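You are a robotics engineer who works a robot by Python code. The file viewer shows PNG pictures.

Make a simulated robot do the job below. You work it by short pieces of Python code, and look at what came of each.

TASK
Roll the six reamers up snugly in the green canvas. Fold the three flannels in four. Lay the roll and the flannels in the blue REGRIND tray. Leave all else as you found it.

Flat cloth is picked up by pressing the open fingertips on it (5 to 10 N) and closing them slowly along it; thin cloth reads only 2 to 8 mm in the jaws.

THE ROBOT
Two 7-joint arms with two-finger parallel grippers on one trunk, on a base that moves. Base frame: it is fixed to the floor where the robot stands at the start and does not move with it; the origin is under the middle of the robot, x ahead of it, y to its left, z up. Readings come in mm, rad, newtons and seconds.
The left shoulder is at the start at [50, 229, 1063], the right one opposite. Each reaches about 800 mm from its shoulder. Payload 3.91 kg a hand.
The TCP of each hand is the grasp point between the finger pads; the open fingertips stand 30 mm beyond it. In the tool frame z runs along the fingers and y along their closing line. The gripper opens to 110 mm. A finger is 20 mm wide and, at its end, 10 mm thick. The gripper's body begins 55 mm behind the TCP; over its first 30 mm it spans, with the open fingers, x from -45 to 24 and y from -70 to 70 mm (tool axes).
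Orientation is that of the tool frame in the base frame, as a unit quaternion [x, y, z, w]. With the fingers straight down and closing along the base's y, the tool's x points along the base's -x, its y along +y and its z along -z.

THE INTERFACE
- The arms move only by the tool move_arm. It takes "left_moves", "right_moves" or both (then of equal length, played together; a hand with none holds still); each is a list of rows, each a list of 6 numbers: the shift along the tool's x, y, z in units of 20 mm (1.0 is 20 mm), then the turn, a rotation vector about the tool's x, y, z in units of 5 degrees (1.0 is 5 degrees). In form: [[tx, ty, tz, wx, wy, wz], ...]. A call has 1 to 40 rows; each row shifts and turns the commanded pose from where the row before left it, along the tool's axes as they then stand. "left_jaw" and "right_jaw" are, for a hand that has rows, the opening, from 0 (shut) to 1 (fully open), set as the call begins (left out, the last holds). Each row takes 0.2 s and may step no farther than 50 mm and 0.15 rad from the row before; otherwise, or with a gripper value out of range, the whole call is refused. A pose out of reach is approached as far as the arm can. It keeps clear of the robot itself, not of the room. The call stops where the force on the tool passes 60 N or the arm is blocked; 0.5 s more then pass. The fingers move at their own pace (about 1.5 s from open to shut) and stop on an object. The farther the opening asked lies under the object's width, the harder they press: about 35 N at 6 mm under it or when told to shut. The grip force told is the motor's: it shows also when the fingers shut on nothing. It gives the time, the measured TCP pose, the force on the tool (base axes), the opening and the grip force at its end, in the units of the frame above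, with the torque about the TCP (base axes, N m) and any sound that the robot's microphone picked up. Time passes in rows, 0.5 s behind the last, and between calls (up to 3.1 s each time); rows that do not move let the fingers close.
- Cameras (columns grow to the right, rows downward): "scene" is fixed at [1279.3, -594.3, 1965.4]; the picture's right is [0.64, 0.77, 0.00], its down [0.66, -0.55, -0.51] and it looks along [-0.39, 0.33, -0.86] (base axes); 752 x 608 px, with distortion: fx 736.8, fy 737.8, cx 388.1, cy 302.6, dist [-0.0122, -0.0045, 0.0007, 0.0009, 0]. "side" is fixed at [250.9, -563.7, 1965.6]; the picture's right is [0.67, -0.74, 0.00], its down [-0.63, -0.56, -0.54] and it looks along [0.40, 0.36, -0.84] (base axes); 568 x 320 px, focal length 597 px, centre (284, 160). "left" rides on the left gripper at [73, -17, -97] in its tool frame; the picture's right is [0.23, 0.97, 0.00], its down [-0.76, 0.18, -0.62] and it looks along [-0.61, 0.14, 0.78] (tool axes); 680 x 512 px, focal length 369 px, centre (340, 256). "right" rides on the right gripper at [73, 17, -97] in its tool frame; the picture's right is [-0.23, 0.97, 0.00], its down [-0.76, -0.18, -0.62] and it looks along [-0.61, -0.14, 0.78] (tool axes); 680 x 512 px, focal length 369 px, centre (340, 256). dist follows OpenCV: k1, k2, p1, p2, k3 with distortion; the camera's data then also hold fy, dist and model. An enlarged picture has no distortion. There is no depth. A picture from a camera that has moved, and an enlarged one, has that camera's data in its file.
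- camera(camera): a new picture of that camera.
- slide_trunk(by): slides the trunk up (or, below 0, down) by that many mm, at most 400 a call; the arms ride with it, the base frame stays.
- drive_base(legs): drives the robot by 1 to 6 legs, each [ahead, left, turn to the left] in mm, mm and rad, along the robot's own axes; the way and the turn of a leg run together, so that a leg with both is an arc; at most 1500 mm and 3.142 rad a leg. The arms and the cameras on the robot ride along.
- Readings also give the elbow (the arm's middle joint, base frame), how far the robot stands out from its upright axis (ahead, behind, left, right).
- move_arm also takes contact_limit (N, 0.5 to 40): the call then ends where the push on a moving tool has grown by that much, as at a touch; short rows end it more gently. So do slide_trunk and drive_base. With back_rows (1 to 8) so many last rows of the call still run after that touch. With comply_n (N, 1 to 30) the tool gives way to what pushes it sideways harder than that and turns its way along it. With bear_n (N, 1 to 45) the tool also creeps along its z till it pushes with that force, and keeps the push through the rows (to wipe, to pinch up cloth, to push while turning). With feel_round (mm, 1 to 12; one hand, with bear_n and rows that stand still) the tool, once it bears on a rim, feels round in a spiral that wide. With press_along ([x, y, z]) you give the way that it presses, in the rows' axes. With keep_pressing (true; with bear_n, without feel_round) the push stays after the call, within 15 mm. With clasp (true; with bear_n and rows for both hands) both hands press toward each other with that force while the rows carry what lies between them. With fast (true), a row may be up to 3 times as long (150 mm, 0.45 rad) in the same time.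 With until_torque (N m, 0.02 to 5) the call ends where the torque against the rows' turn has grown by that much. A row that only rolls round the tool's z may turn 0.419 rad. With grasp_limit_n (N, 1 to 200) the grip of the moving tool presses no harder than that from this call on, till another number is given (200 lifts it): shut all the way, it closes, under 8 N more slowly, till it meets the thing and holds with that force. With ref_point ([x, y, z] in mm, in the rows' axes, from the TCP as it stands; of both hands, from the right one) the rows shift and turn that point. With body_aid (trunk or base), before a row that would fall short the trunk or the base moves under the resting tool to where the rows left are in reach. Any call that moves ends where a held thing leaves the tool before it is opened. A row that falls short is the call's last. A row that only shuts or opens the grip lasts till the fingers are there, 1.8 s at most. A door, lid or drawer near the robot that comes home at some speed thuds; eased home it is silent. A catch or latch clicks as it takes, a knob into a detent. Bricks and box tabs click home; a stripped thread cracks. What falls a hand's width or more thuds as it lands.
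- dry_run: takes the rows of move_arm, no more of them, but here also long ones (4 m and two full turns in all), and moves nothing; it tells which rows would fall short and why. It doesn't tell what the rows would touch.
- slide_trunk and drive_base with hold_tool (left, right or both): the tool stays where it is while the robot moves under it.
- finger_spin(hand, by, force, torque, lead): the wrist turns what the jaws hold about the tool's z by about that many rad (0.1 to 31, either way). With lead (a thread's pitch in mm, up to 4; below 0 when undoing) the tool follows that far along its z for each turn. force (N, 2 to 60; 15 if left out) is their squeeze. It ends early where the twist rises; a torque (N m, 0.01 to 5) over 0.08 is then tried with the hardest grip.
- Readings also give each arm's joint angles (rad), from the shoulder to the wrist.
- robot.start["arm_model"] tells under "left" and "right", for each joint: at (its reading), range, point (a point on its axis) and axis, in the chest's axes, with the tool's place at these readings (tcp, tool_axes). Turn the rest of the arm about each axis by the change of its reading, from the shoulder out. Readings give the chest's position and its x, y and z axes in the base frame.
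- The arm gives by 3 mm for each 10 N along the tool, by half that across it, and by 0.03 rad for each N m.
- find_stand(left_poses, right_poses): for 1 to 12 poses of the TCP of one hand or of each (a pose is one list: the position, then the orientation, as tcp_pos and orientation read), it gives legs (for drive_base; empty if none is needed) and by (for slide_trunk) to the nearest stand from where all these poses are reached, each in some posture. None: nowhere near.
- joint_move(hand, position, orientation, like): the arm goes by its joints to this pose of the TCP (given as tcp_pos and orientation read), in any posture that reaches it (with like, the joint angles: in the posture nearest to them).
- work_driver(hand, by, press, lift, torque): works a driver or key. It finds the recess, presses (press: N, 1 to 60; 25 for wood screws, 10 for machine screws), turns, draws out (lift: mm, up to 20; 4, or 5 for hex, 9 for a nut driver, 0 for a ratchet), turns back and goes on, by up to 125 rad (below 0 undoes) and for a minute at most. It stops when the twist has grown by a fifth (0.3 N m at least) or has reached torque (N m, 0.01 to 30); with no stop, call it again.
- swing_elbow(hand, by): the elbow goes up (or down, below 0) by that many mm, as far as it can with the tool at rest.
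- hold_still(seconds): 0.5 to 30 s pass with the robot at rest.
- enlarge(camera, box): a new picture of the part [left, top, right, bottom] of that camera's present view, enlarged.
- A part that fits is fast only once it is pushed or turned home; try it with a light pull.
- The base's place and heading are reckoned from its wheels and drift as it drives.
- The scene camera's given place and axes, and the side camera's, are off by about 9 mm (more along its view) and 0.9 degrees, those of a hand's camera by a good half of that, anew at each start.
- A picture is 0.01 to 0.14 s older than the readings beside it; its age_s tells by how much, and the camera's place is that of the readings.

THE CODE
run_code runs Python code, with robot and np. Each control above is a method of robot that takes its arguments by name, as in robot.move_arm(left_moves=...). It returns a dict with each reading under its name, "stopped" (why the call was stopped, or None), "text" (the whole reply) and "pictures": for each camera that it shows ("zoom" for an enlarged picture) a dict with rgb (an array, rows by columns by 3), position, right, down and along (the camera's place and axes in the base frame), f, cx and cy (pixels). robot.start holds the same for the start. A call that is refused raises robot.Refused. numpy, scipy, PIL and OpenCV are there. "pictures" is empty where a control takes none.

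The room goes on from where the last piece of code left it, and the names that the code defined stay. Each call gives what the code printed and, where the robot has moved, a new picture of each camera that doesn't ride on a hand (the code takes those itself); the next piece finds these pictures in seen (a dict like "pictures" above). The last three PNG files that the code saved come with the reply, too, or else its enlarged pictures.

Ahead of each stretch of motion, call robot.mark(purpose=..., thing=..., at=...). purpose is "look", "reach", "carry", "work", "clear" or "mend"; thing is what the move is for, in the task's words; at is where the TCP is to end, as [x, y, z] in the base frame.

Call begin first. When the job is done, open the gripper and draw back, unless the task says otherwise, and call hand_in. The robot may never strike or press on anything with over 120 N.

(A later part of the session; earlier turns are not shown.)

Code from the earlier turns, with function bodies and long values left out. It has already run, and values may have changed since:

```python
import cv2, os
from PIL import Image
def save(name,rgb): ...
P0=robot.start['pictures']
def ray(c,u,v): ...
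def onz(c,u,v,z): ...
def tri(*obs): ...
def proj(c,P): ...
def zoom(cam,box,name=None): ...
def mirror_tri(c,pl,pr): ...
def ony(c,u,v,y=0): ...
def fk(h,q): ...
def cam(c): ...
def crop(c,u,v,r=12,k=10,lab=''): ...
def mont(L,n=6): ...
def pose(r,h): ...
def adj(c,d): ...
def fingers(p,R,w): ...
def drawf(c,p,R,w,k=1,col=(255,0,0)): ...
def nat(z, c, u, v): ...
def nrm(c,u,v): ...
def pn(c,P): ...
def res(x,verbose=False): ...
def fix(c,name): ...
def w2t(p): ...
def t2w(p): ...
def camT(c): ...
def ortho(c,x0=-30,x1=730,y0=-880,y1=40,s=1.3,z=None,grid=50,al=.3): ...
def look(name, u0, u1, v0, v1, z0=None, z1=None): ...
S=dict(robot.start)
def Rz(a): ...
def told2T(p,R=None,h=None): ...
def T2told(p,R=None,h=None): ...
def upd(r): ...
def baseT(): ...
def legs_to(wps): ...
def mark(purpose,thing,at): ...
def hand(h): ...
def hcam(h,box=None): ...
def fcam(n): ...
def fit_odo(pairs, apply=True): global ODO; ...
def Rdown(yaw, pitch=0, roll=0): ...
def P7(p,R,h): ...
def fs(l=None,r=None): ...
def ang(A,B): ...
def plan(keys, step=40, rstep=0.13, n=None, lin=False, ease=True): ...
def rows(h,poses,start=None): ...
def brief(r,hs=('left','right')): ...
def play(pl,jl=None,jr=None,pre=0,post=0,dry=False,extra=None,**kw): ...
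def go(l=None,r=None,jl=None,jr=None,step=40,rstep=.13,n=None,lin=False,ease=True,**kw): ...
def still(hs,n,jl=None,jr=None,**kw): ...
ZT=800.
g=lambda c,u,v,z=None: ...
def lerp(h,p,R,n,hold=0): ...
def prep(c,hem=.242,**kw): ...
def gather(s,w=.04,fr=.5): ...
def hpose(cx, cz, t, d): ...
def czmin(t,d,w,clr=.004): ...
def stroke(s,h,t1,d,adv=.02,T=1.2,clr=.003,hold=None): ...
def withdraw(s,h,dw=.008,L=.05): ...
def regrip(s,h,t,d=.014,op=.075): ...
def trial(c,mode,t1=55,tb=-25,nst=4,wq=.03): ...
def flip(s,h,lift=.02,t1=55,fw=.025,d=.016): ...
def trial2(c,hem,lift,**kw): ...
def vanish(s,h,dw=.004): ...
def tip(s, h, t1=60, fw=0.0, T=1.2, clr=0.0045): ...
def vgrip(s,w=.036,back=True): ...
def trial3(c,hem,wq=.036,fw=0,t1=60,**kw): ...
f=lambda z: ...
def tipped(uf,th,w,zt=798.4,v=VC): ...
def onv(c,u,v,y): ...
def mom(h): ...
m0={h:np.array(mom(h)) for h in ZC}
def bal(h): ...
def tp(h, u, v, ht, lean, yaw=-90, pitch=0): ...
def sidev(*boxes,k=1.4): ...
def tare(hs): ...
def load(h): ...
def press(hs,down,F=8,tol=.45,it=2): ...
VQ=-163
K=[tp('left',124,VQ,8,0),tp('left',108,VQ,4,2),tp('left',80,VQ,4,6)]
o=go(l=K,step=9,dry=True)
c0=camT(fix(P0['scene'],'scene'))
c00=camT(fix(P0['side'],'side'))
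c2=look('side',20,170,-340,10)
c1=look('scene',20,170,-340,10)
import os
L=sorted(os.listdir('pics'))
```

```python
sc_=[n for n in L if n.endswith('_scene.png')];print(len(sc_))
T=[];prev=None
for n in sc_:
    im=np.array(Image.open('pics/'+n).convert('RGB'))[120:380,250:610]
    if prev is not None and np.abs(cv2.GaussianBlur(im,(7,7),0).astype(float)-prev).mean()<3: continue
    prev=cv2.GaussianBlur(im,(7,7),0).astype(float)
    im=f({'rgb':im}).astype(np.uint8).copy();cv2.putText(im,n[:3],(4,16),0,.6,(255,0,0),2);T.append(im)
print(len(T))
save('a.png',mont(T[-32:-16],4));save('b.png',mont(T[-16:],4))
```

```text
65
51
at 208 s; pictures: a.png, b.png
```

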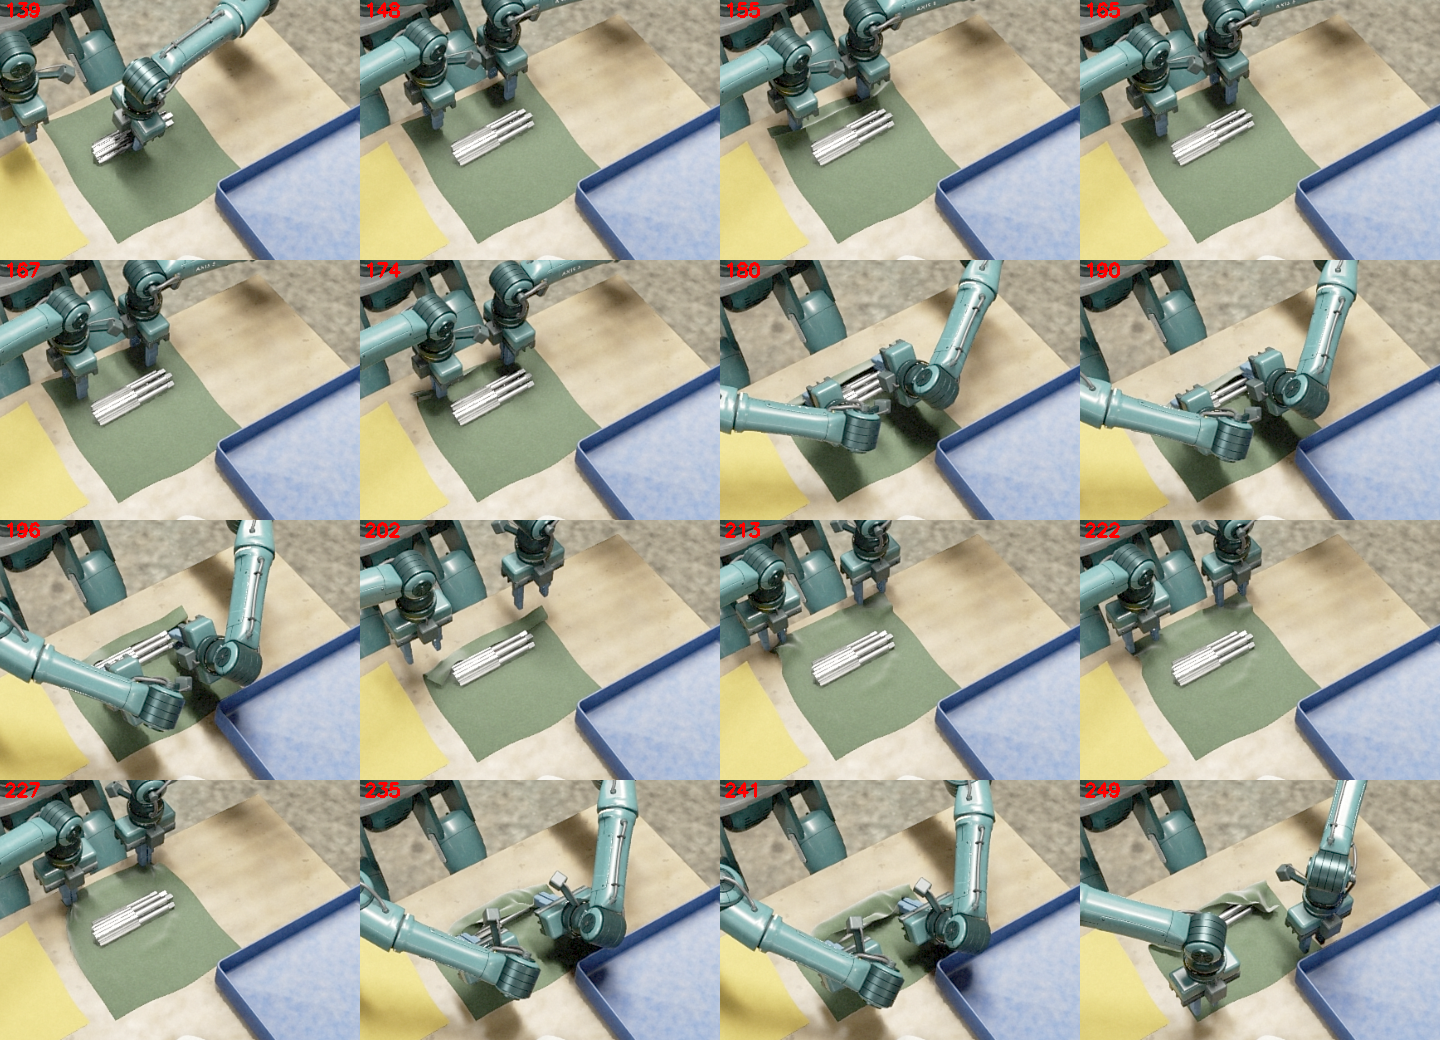

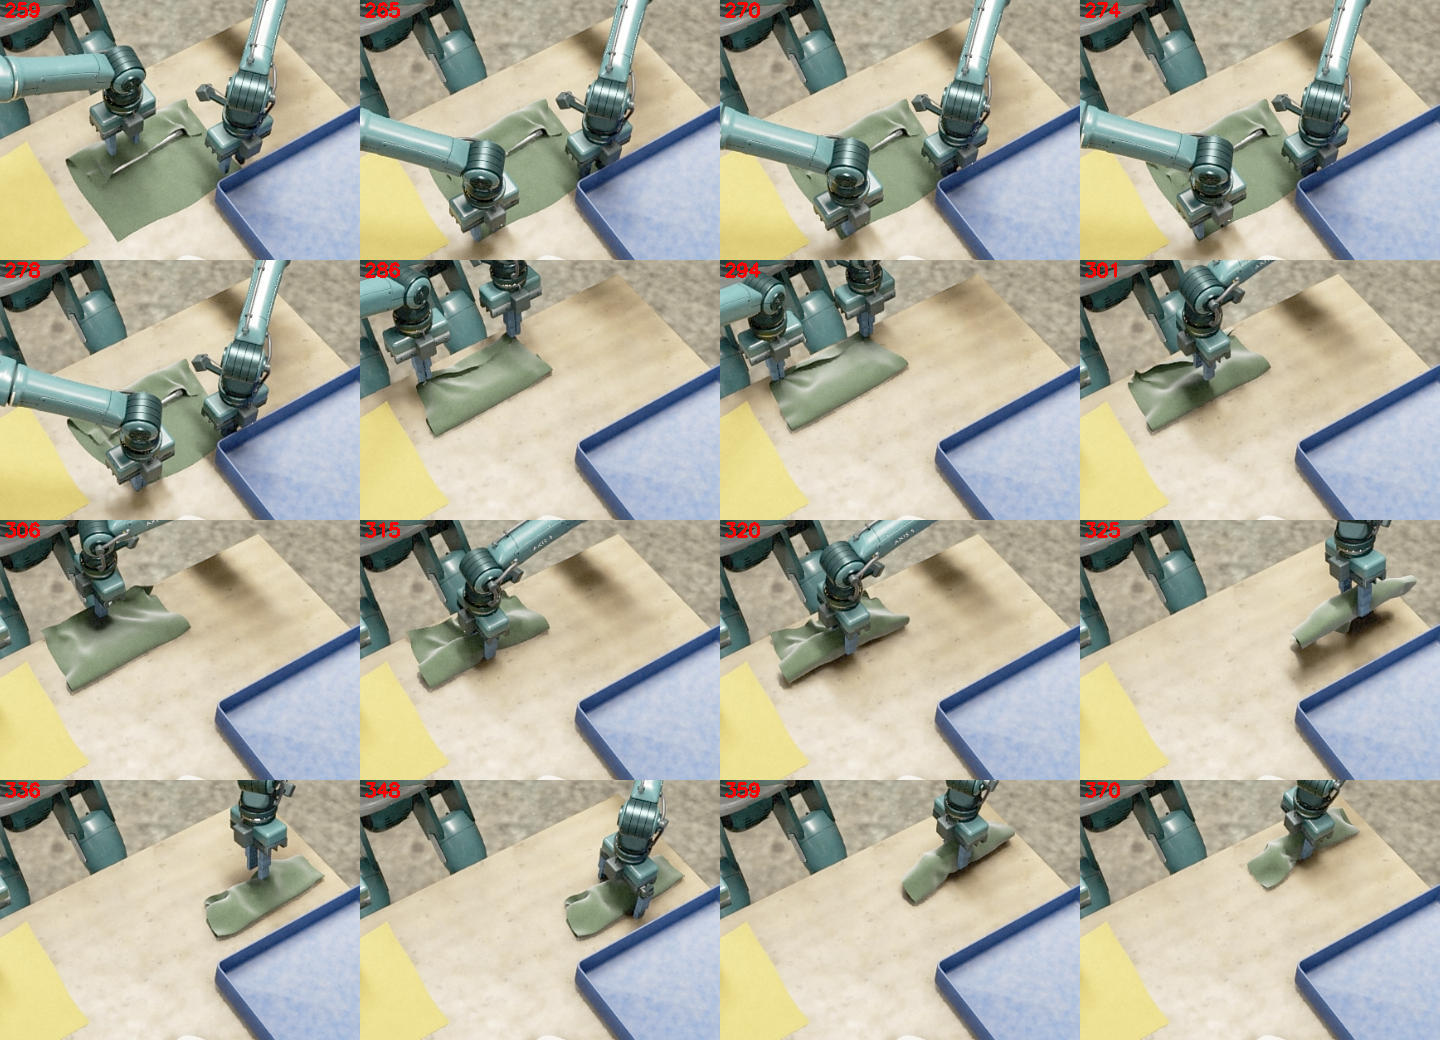

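```python
K=[tp('left',84,VQ,5,5),tp('left',85,VQ,12,4),tp('left',92,VQ,56,0)]
pl={'left':[tp('left',84,VQ,5,6)]*2+plan({'left':K[1:]},step=[5,16])['left']}
o=play(pl,dry=True)
if 'every row' in o['text']:
    mark('mend','green canvas roll',K[-1][0])
    play(pl,jl=70)
c2=look('side',10,170,-340,10);c1=look('scene',10,170,-340,10)
save('b.png',np.vstack([f({'rgb':ortho(c1,-10,180,-340,30,2.6,ZT+8)}),f({'rgb':ortho(c2,-10,180,-340,30,2.6,ZT+8)})]))
save('a.png',sidev([132,112,186,156],[160,145,218,192]))
save('c.png',f(hcam('left')))
```

```text
7 rows: every row is in reach
left [  91.2 -162.8  884.1] z [0.0, -0.0, -1.0] F [0.4 0.  0.1] w 70.2 g 0.1
t 209.5 ["left joints allow a turn about the tool's z of: [2.443, -3.491]", 'stops so far: 1']
at 209 s; pictures: scene, side, b.png, a.png, c.png
```

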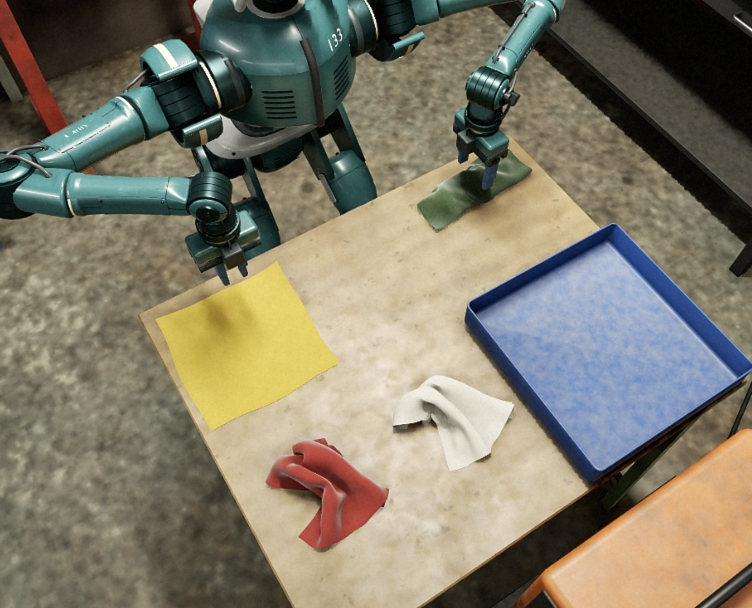

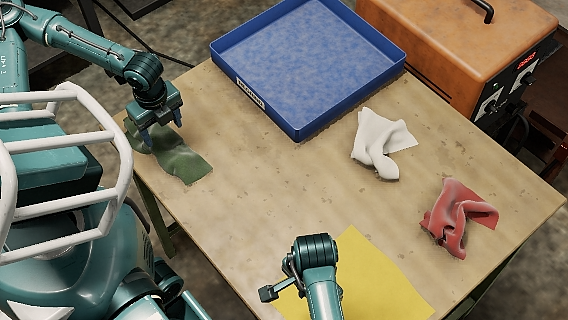

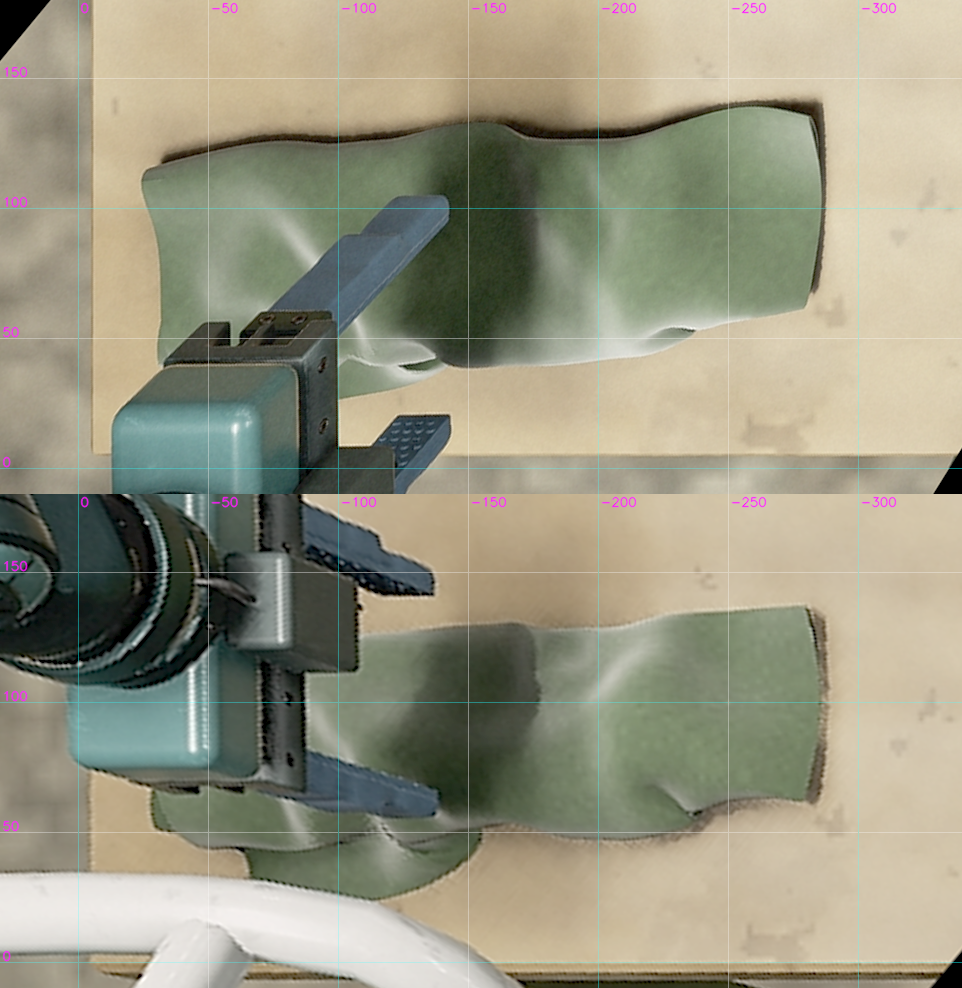

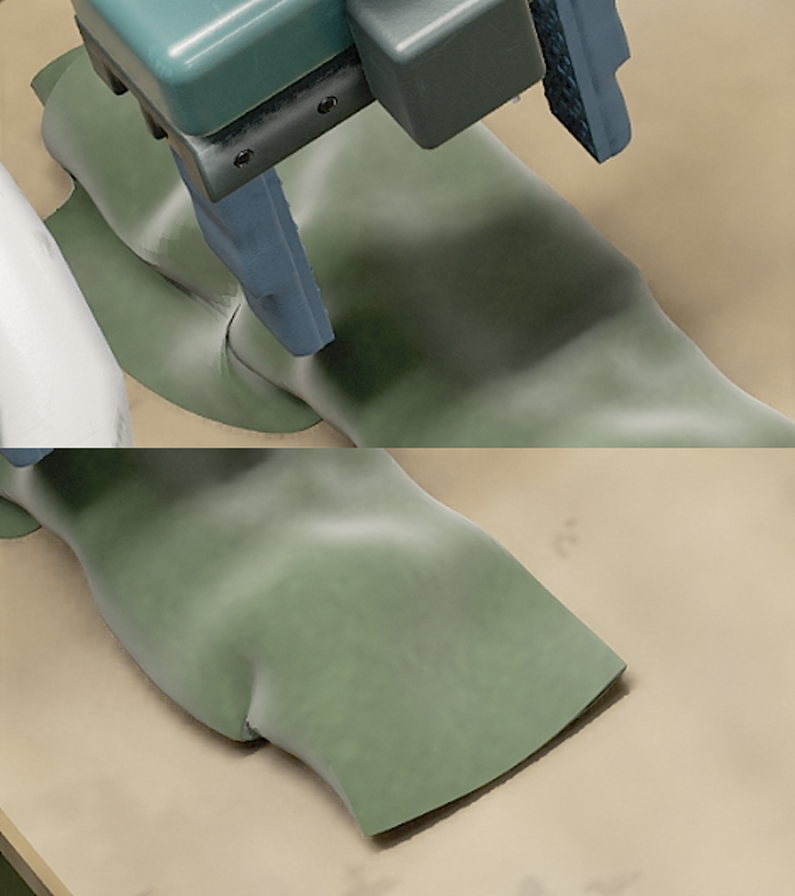

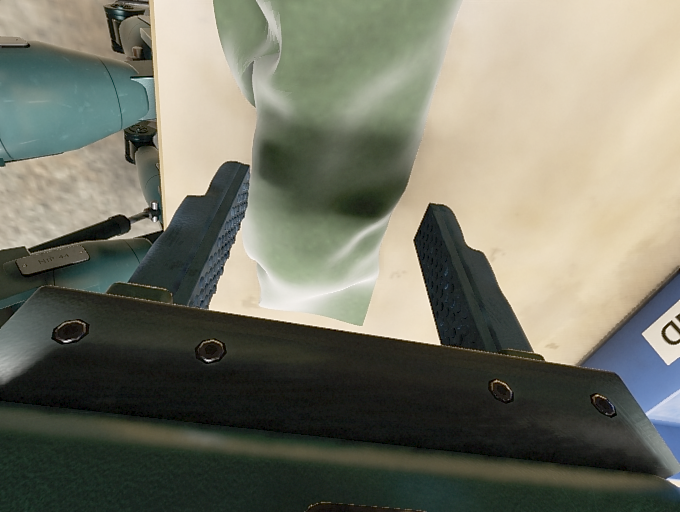

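```python
K0=[tp('left',91,VQ,30,0),tp('left',91,VQ,2,0)]
mark('mend','green canvas roll',K0[-1][0])
go(l=K0,step=[10,14],jl=94)
tare(['left'])
p,R=tp('left',68,VQ,2,0)
play({'left':lerp('left',p,R,4,hold=2)},jl=0)
if 30<S['left_gripper_width']<48:
    K=[tp('left',88,VQ,36,12),tp('left',120,VQ,62,28),tp('left',175,VQ,42,24),tp('left',222,VQ,16,8),tp('left',248,VQ,4,0)]
    o=go(l=K,step=20,rstep=.12,dry=True)
    if 'every row' in o['text']:
        mark('mend','green canvas roll',K[-1][0])
        go(l=K,step=20,rstep=.12)
print(load('left'),mom('left'),m0['left'])
save('a.png',f(zoom('side',[160,70,280,170])))
save('b.png',f(zoom('scene',[440,160,600,290])))
save('c.png',f(hcam('left')))
```

```text
left [  91.2 -163.1  830.9] z [0.0, -0.0, -1.0] F [ 0.4 -0.1  0.2] w 94.2 g 0.0
t 211.1 ["left joints allow a turn about the tool's z of: [2.443, -3.316]", 'stops so far: 1']
left [  68.1 -163.2  830.5] z [0.0, 0.0, -1.0] F [ 1.2 -0.6  3.2] w 40.2 g 34.9
t 212.6 ["left joints allow a turn about the tool's z of: [2.618, -3.316]", 'stops so far: 1']
13 rows: every row is in reach
left [ 248.2 -165.1  835.4] z [-0.0, 0.0, -1.0] F [-3.  -1.   6.6] w 2.1 g 34.7
t 215.8 ["left joints allow a turn about the tool's z of: [2.094, -3.84]", 'stops so far: 1']
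(np.float64(0.03537758602441328), np.float64(6.400229065350071)) [0.19, -0.012, -0.039] [ 0.1  0.  -0. ]
at 216 s; pictures: scene, side, a.png, b.png, c.png
```

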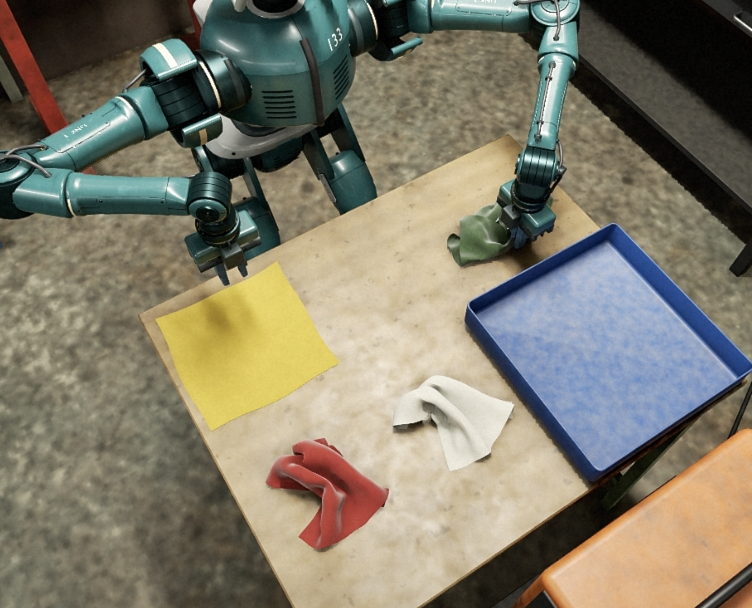

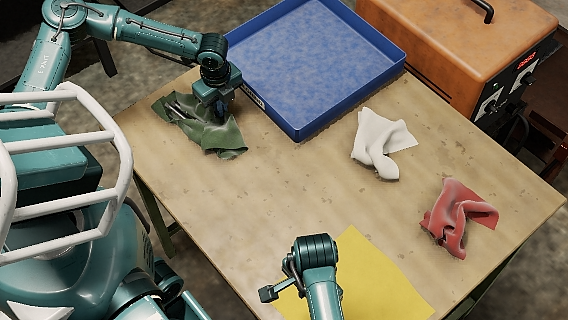

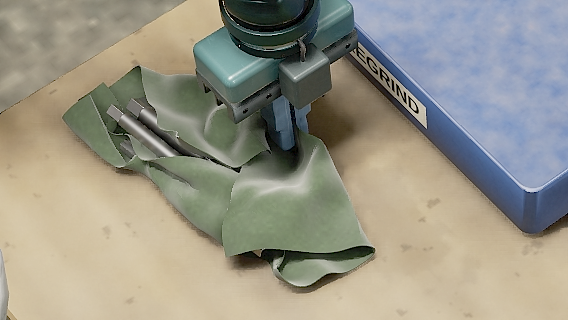

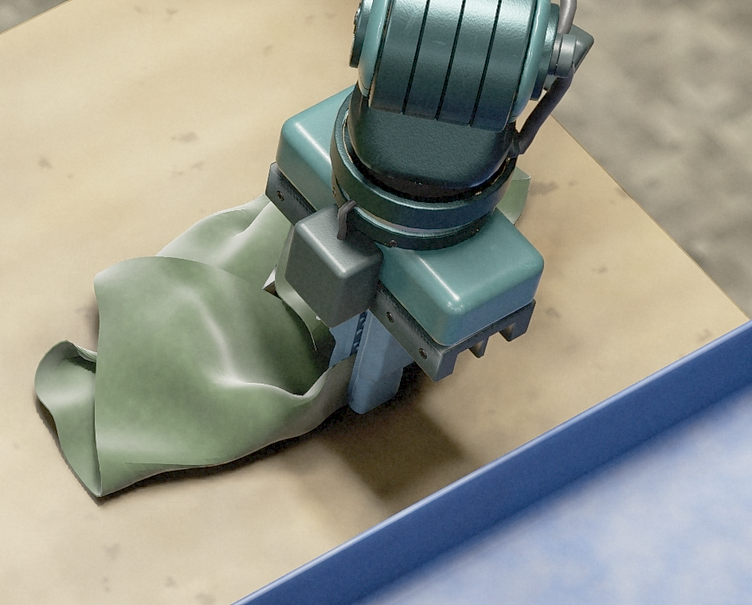

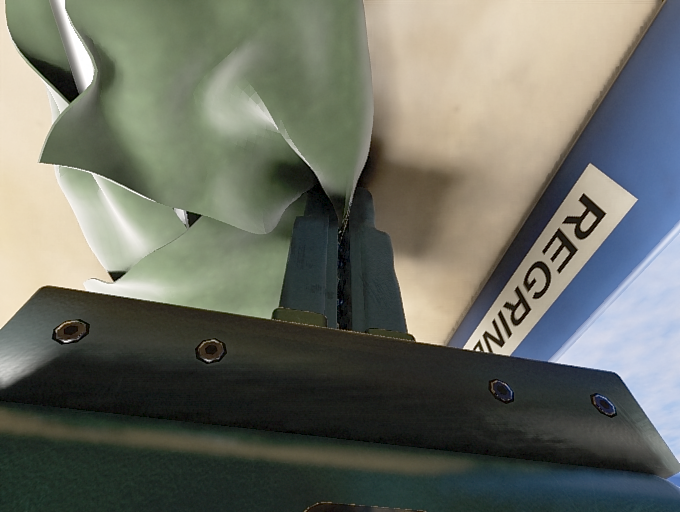

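```python
c2=look('side',80,300,-340,10);c1=look('scene',80,300,-340,10)
save('b.png',np.vstack([f({'rgb':ortho(c1,70,310,-340,30,2.6,ZT+8)}),f({'rgb':ortho(c2,70,310,-340,30,2.6,ZT+8)})]))
save('a.png',sidev([146,84,216,134],[186,118,256,166],k=1.8))
cl=hcam('left');save('c.png',f({'rgb':ortho(cl,90,300,-300,-20,3,ZT+8)}))
```

```text
at 216 s; pictures: b.png, a.png, c.png
```

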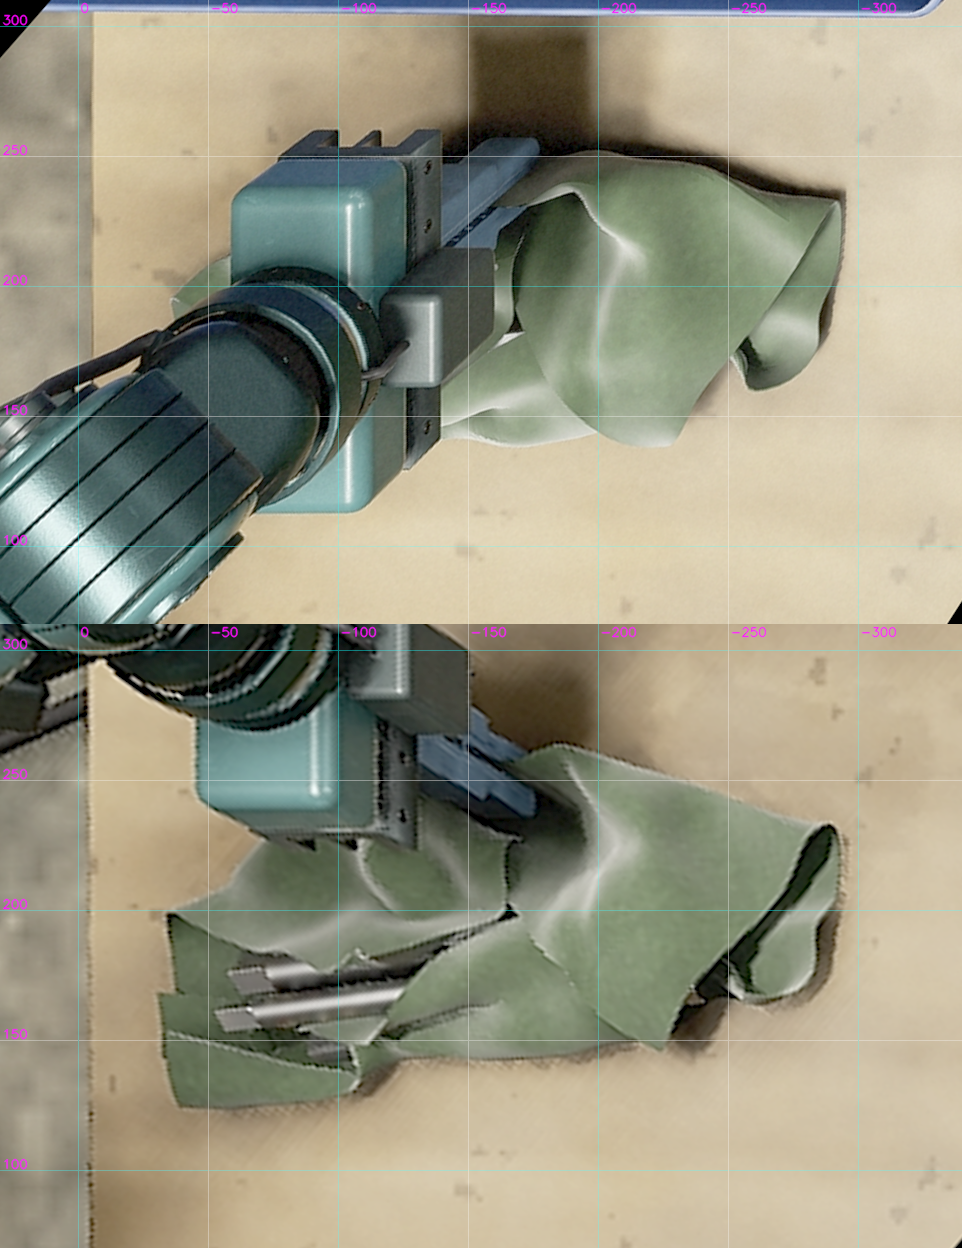

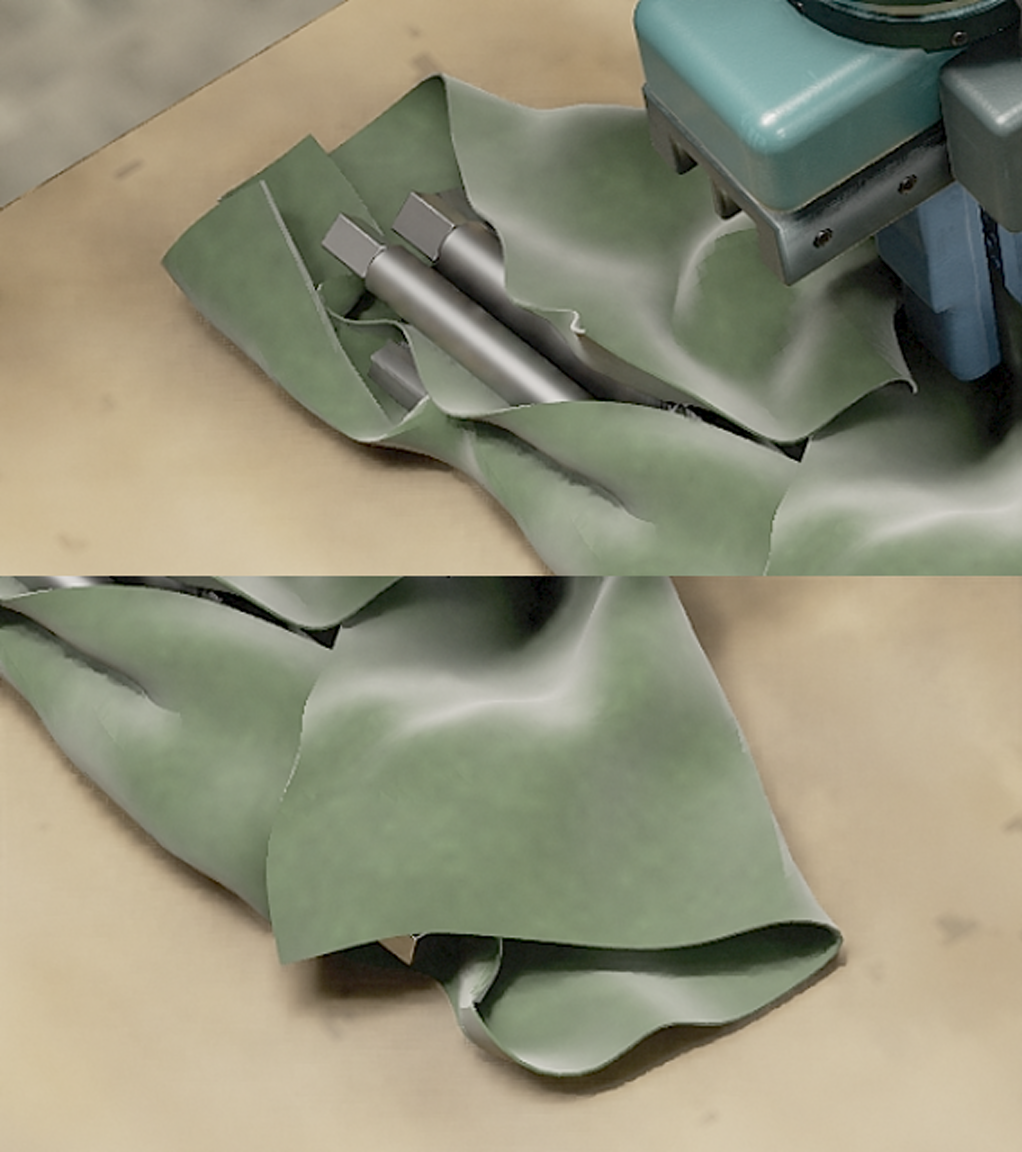

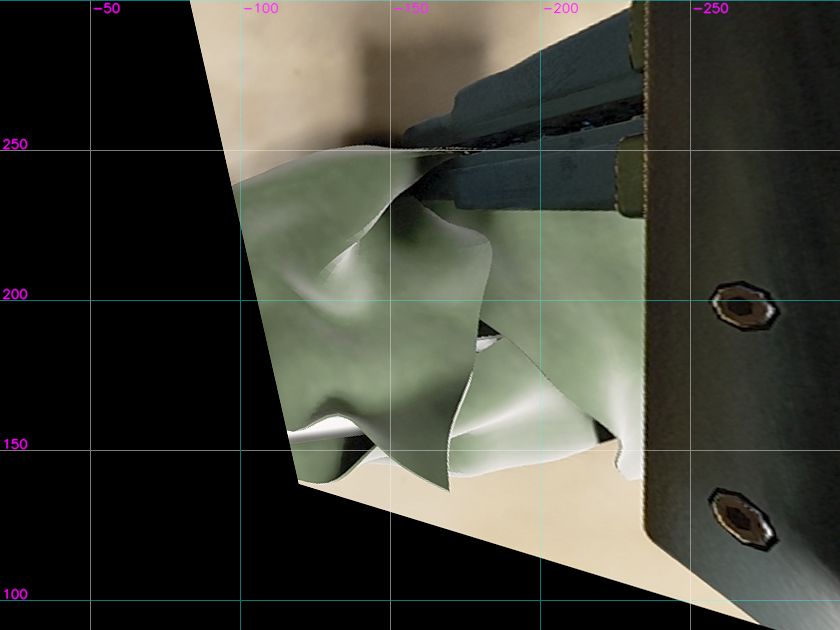

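```python
K=[tp('left',250,VQ,50,-3),tp('left',262,VQ+2,100,-10)]
o=go(l=K,step=16,dry=True)
if 'every row' in o['text']:
    mark('mend','green canvas',K[-1][0])
    go(l=K,step=16)
c2=look('side',80,300,-340,10,z1=ZT+100);c1=look('scene',80,300,-340,10,z1=ZT+100)
save('a.png',sidev([146,84,216,134],[186,110,266,166],k=1.8))
save('b.png',np.vstack([f(c1),cv2.resize(f(c2),(752,424))]))
cl=hcam('left');save('c.png',f(cl))
```

```text
7 rows: every row is in reach
left [ 256.5 -159.7  924.1] z [0.17, 0.0, -0.98] F [ 0.  -0.2 -3. ] w 2.1 g 34.9
t 217.9 ["left joints allow a turn about the tool's z of: [2.269, -3.84]", 'stops so far: 1']
at 221 s; pictures: scene, side, a.png, b.png, c.png
```

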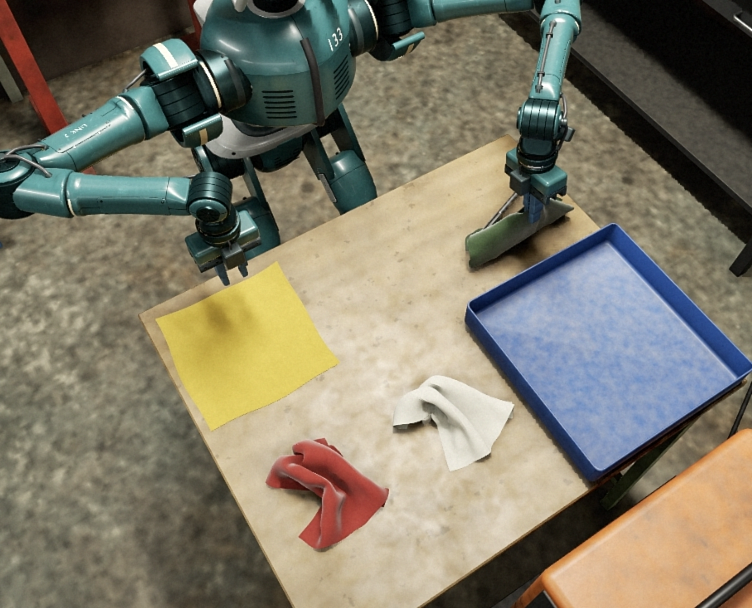

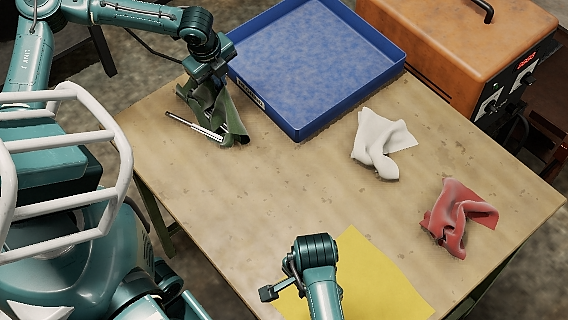

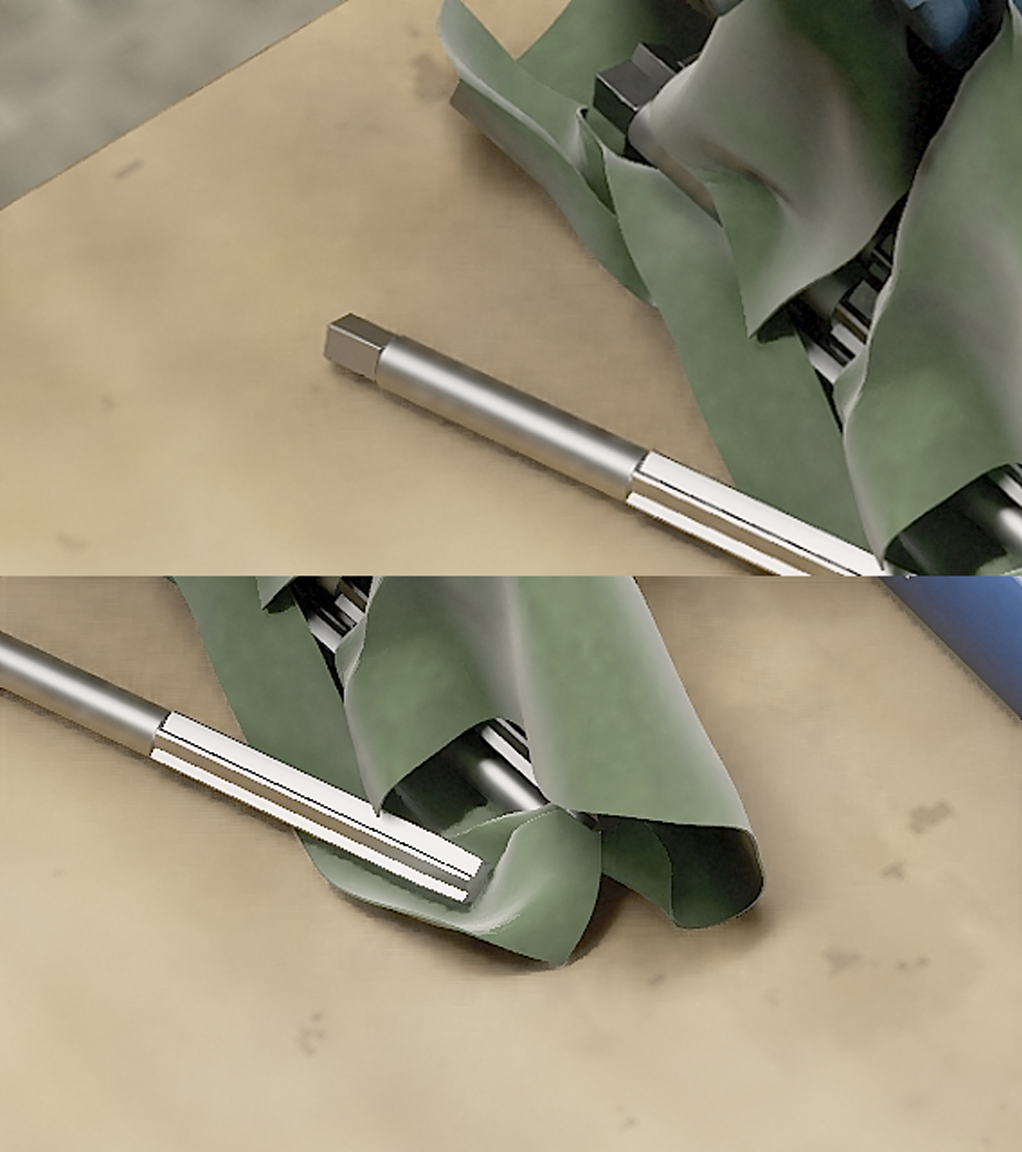

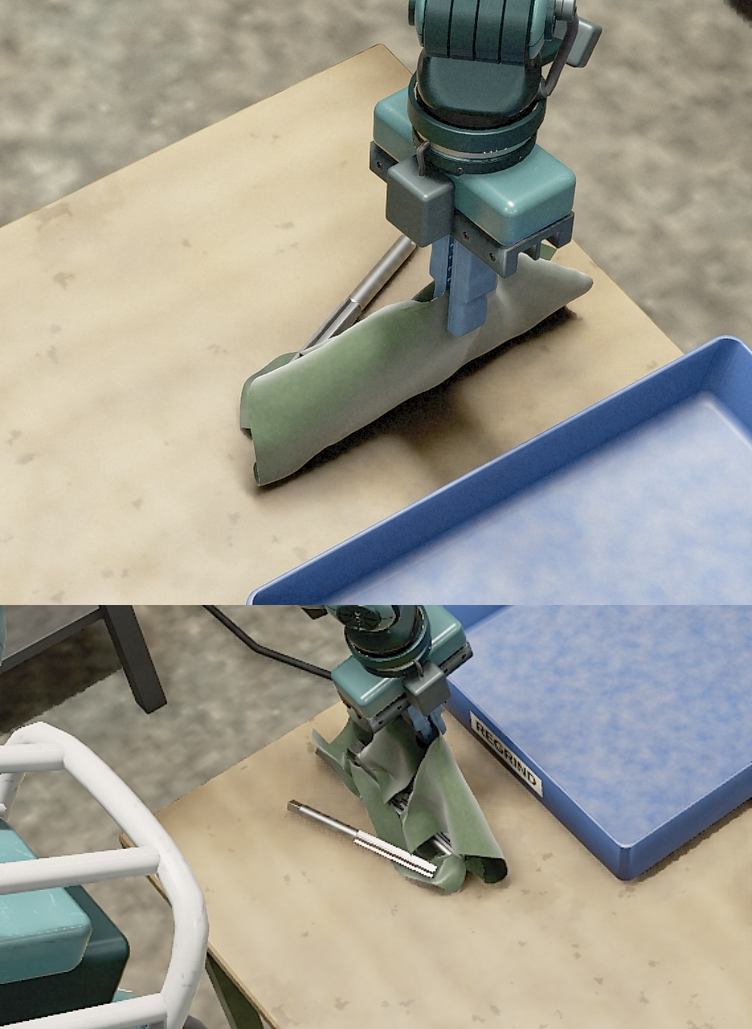

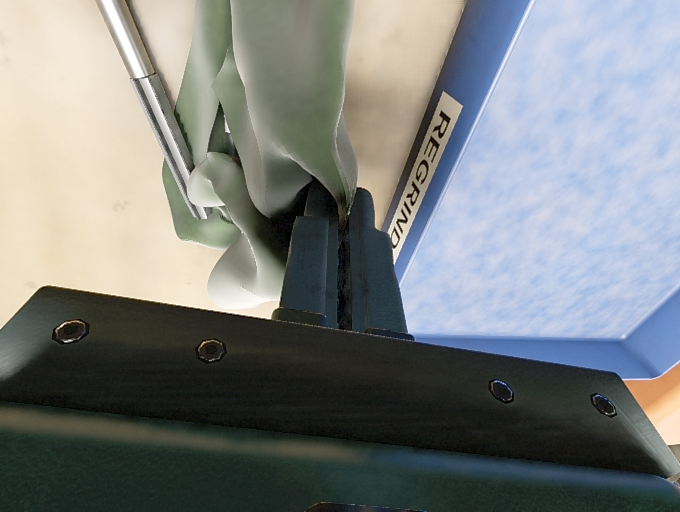

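```python
c2=look('side',130,290,-320,0,z1=ZT+40)
save('a.png',f({'rgb':ortho(c2,110,330,-330,20,3.4,ZT+6,al=.2)}))
save('b.png',sidev([168,72,216,120],[204,118,252,154],k=1.8))
cl=hcam('left',[100,0,400,330]);save('c.png',f(cl))
```

```text
at 221 s; pictures: a.png, b.png, c.png
```

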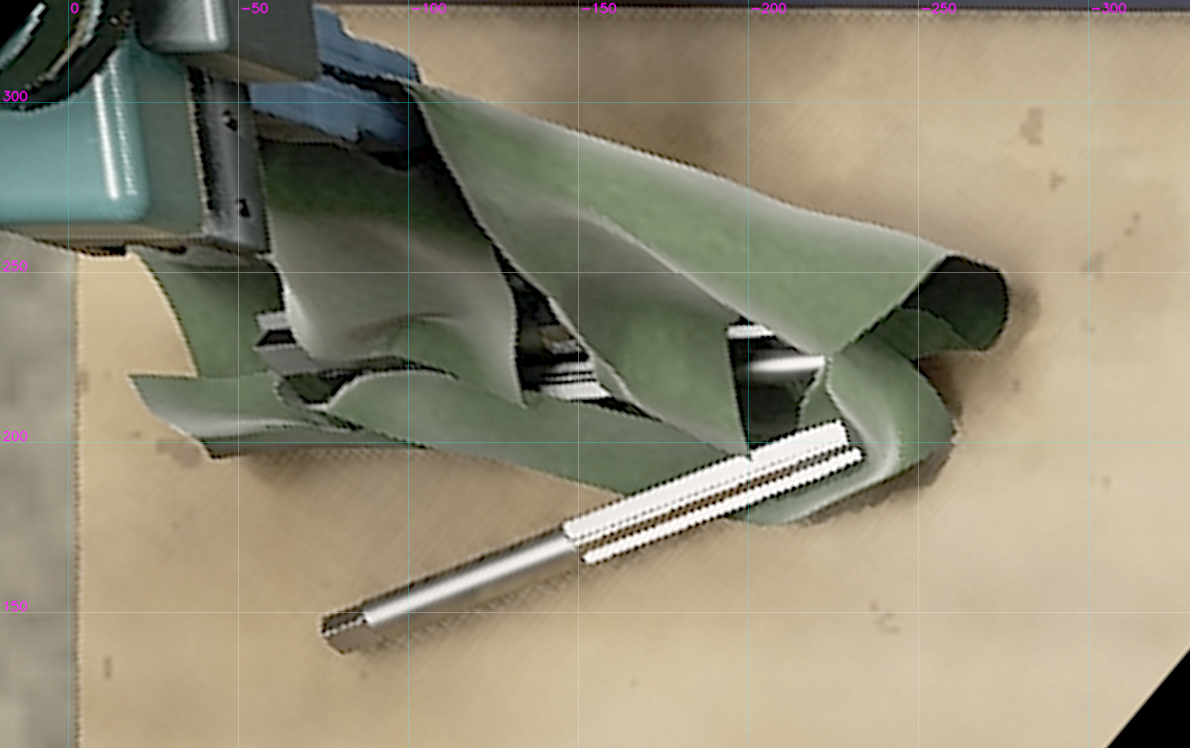

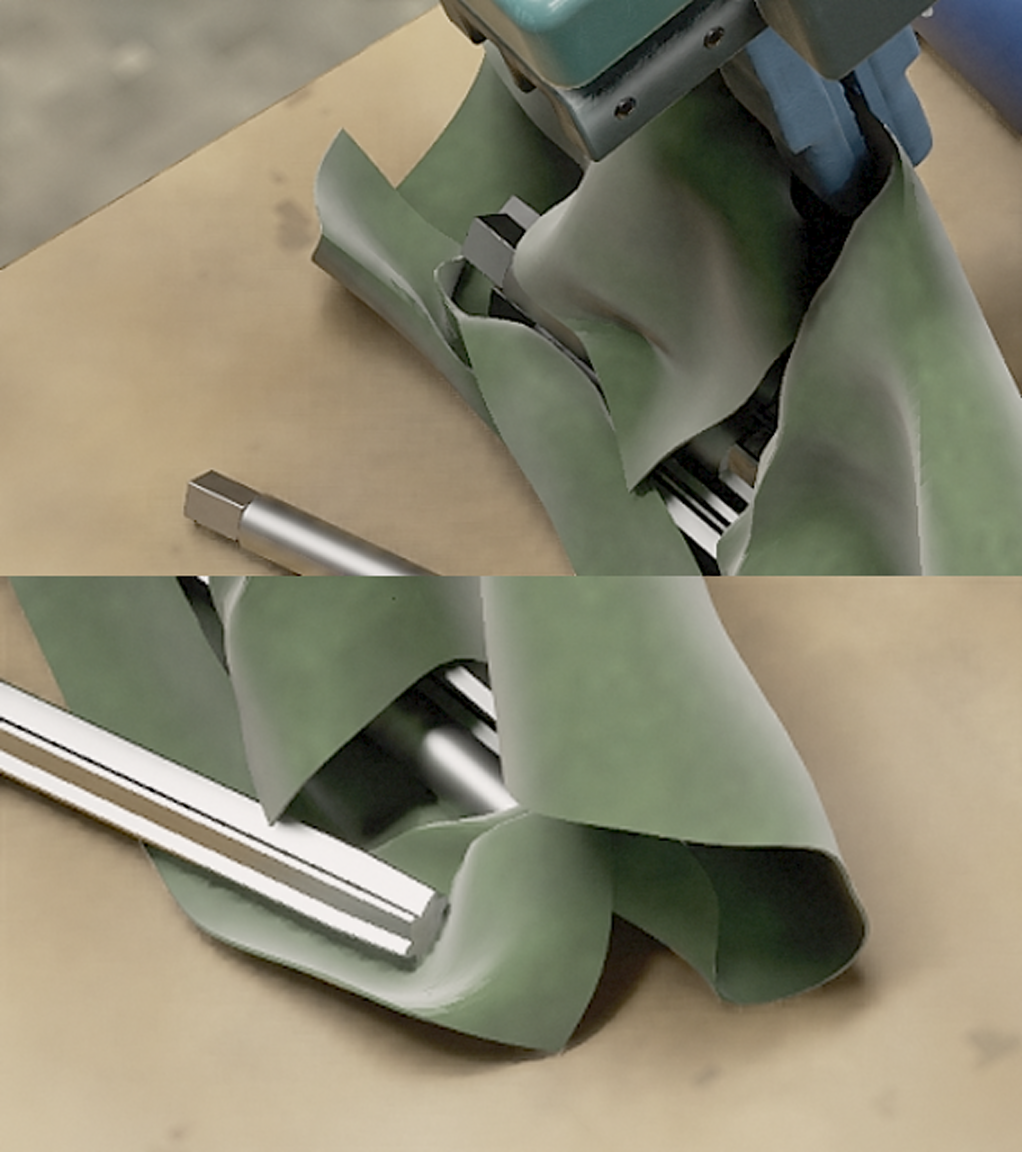

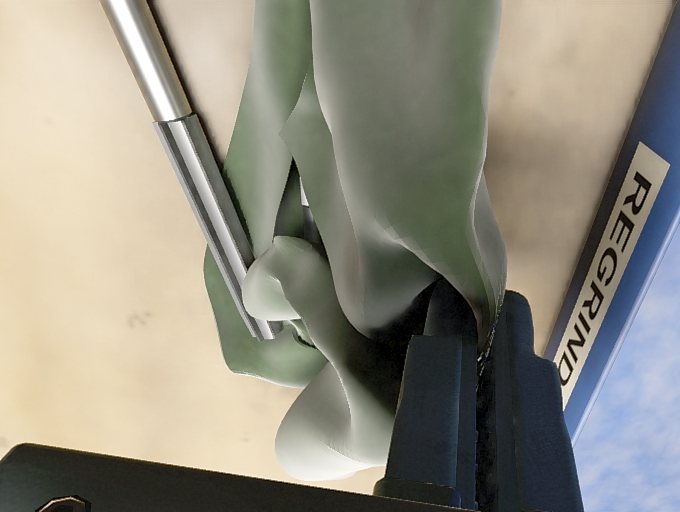

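```python
K=[tp('left',232,VQ+2,135,-6),tp('left',200,VQ+2,172,-2)]
o=go(l=K,step=10,dry=True)
if 'every row' in o['text']:
    mark('mend','green canvas',K[-1][0])
    go(l=K,step=10)
save('a.png',f(zoom('side',[130,60,280,180])))
save('b.png',f(zoom('scene',[430,130,610,290])))
cl=hcam('left');save('c.png',f(cl))
```

```text
12 rows: every row is in reach
left [ 199.8 -160.6 1000.7] z [0.03, 0.01, -1.0] F [ 0.7 -0.2 -1.9] w 2.1 g 34.7
t 223.3 ["left joints allow a turn about the tool's z of: [2.269, -3.84]", 'stops so far: 1']
at 224 s; pictures: scene, side, a.png, b.png, c.png
```

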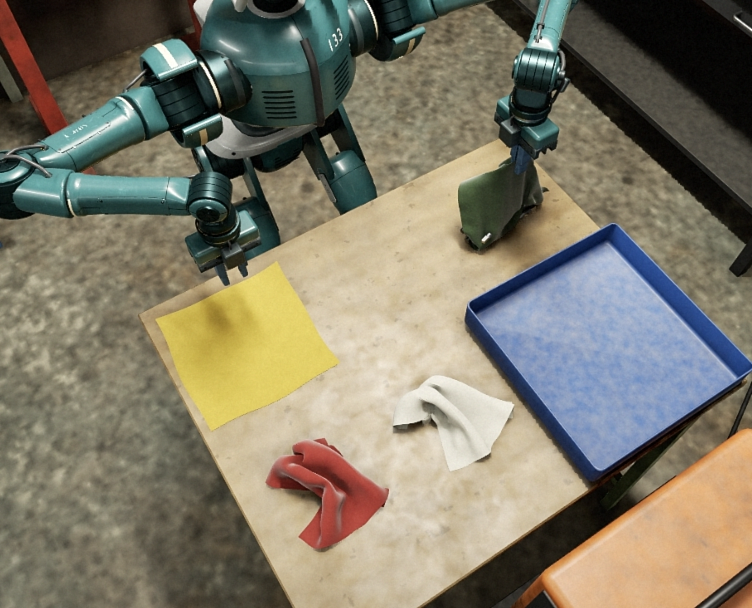

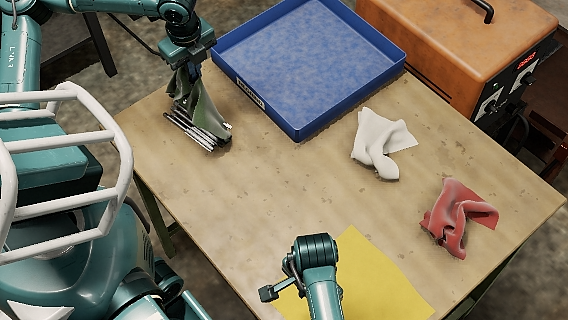

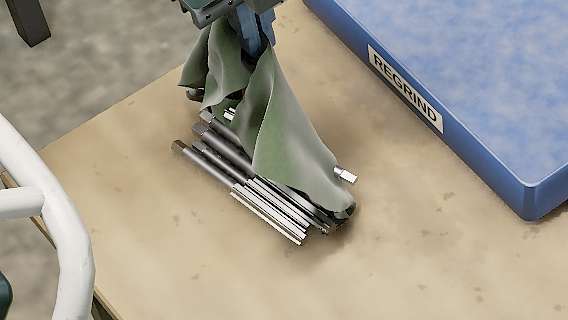

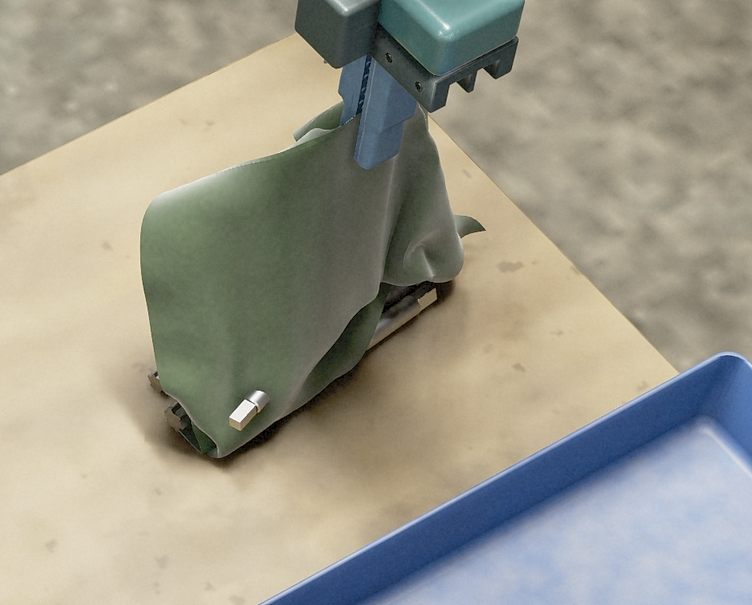

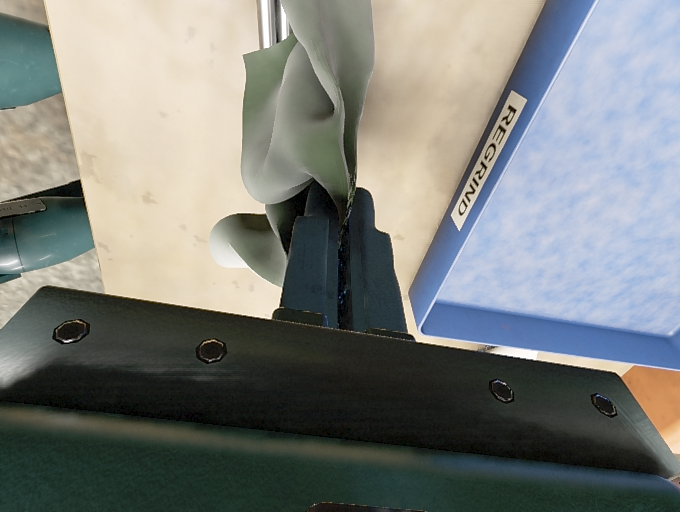

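```python
z1=look('side',130,260,-290,-40,z1=ZT+60);z2=look('scene',150,260,-290,-40,z1=ZT+70)
save('a.png',sidev([160,90,214,134],[190,112,244,156],k=1.8))
save('b.png',f(z2))
save('c.png',cv2.resize(f(z1),None,fx=2,fy=2,interpolation=cv2.INTER_CUBIC).clip(0,255))
```

```text
at 224 s; pictures: a.png, b.png, c.png
```

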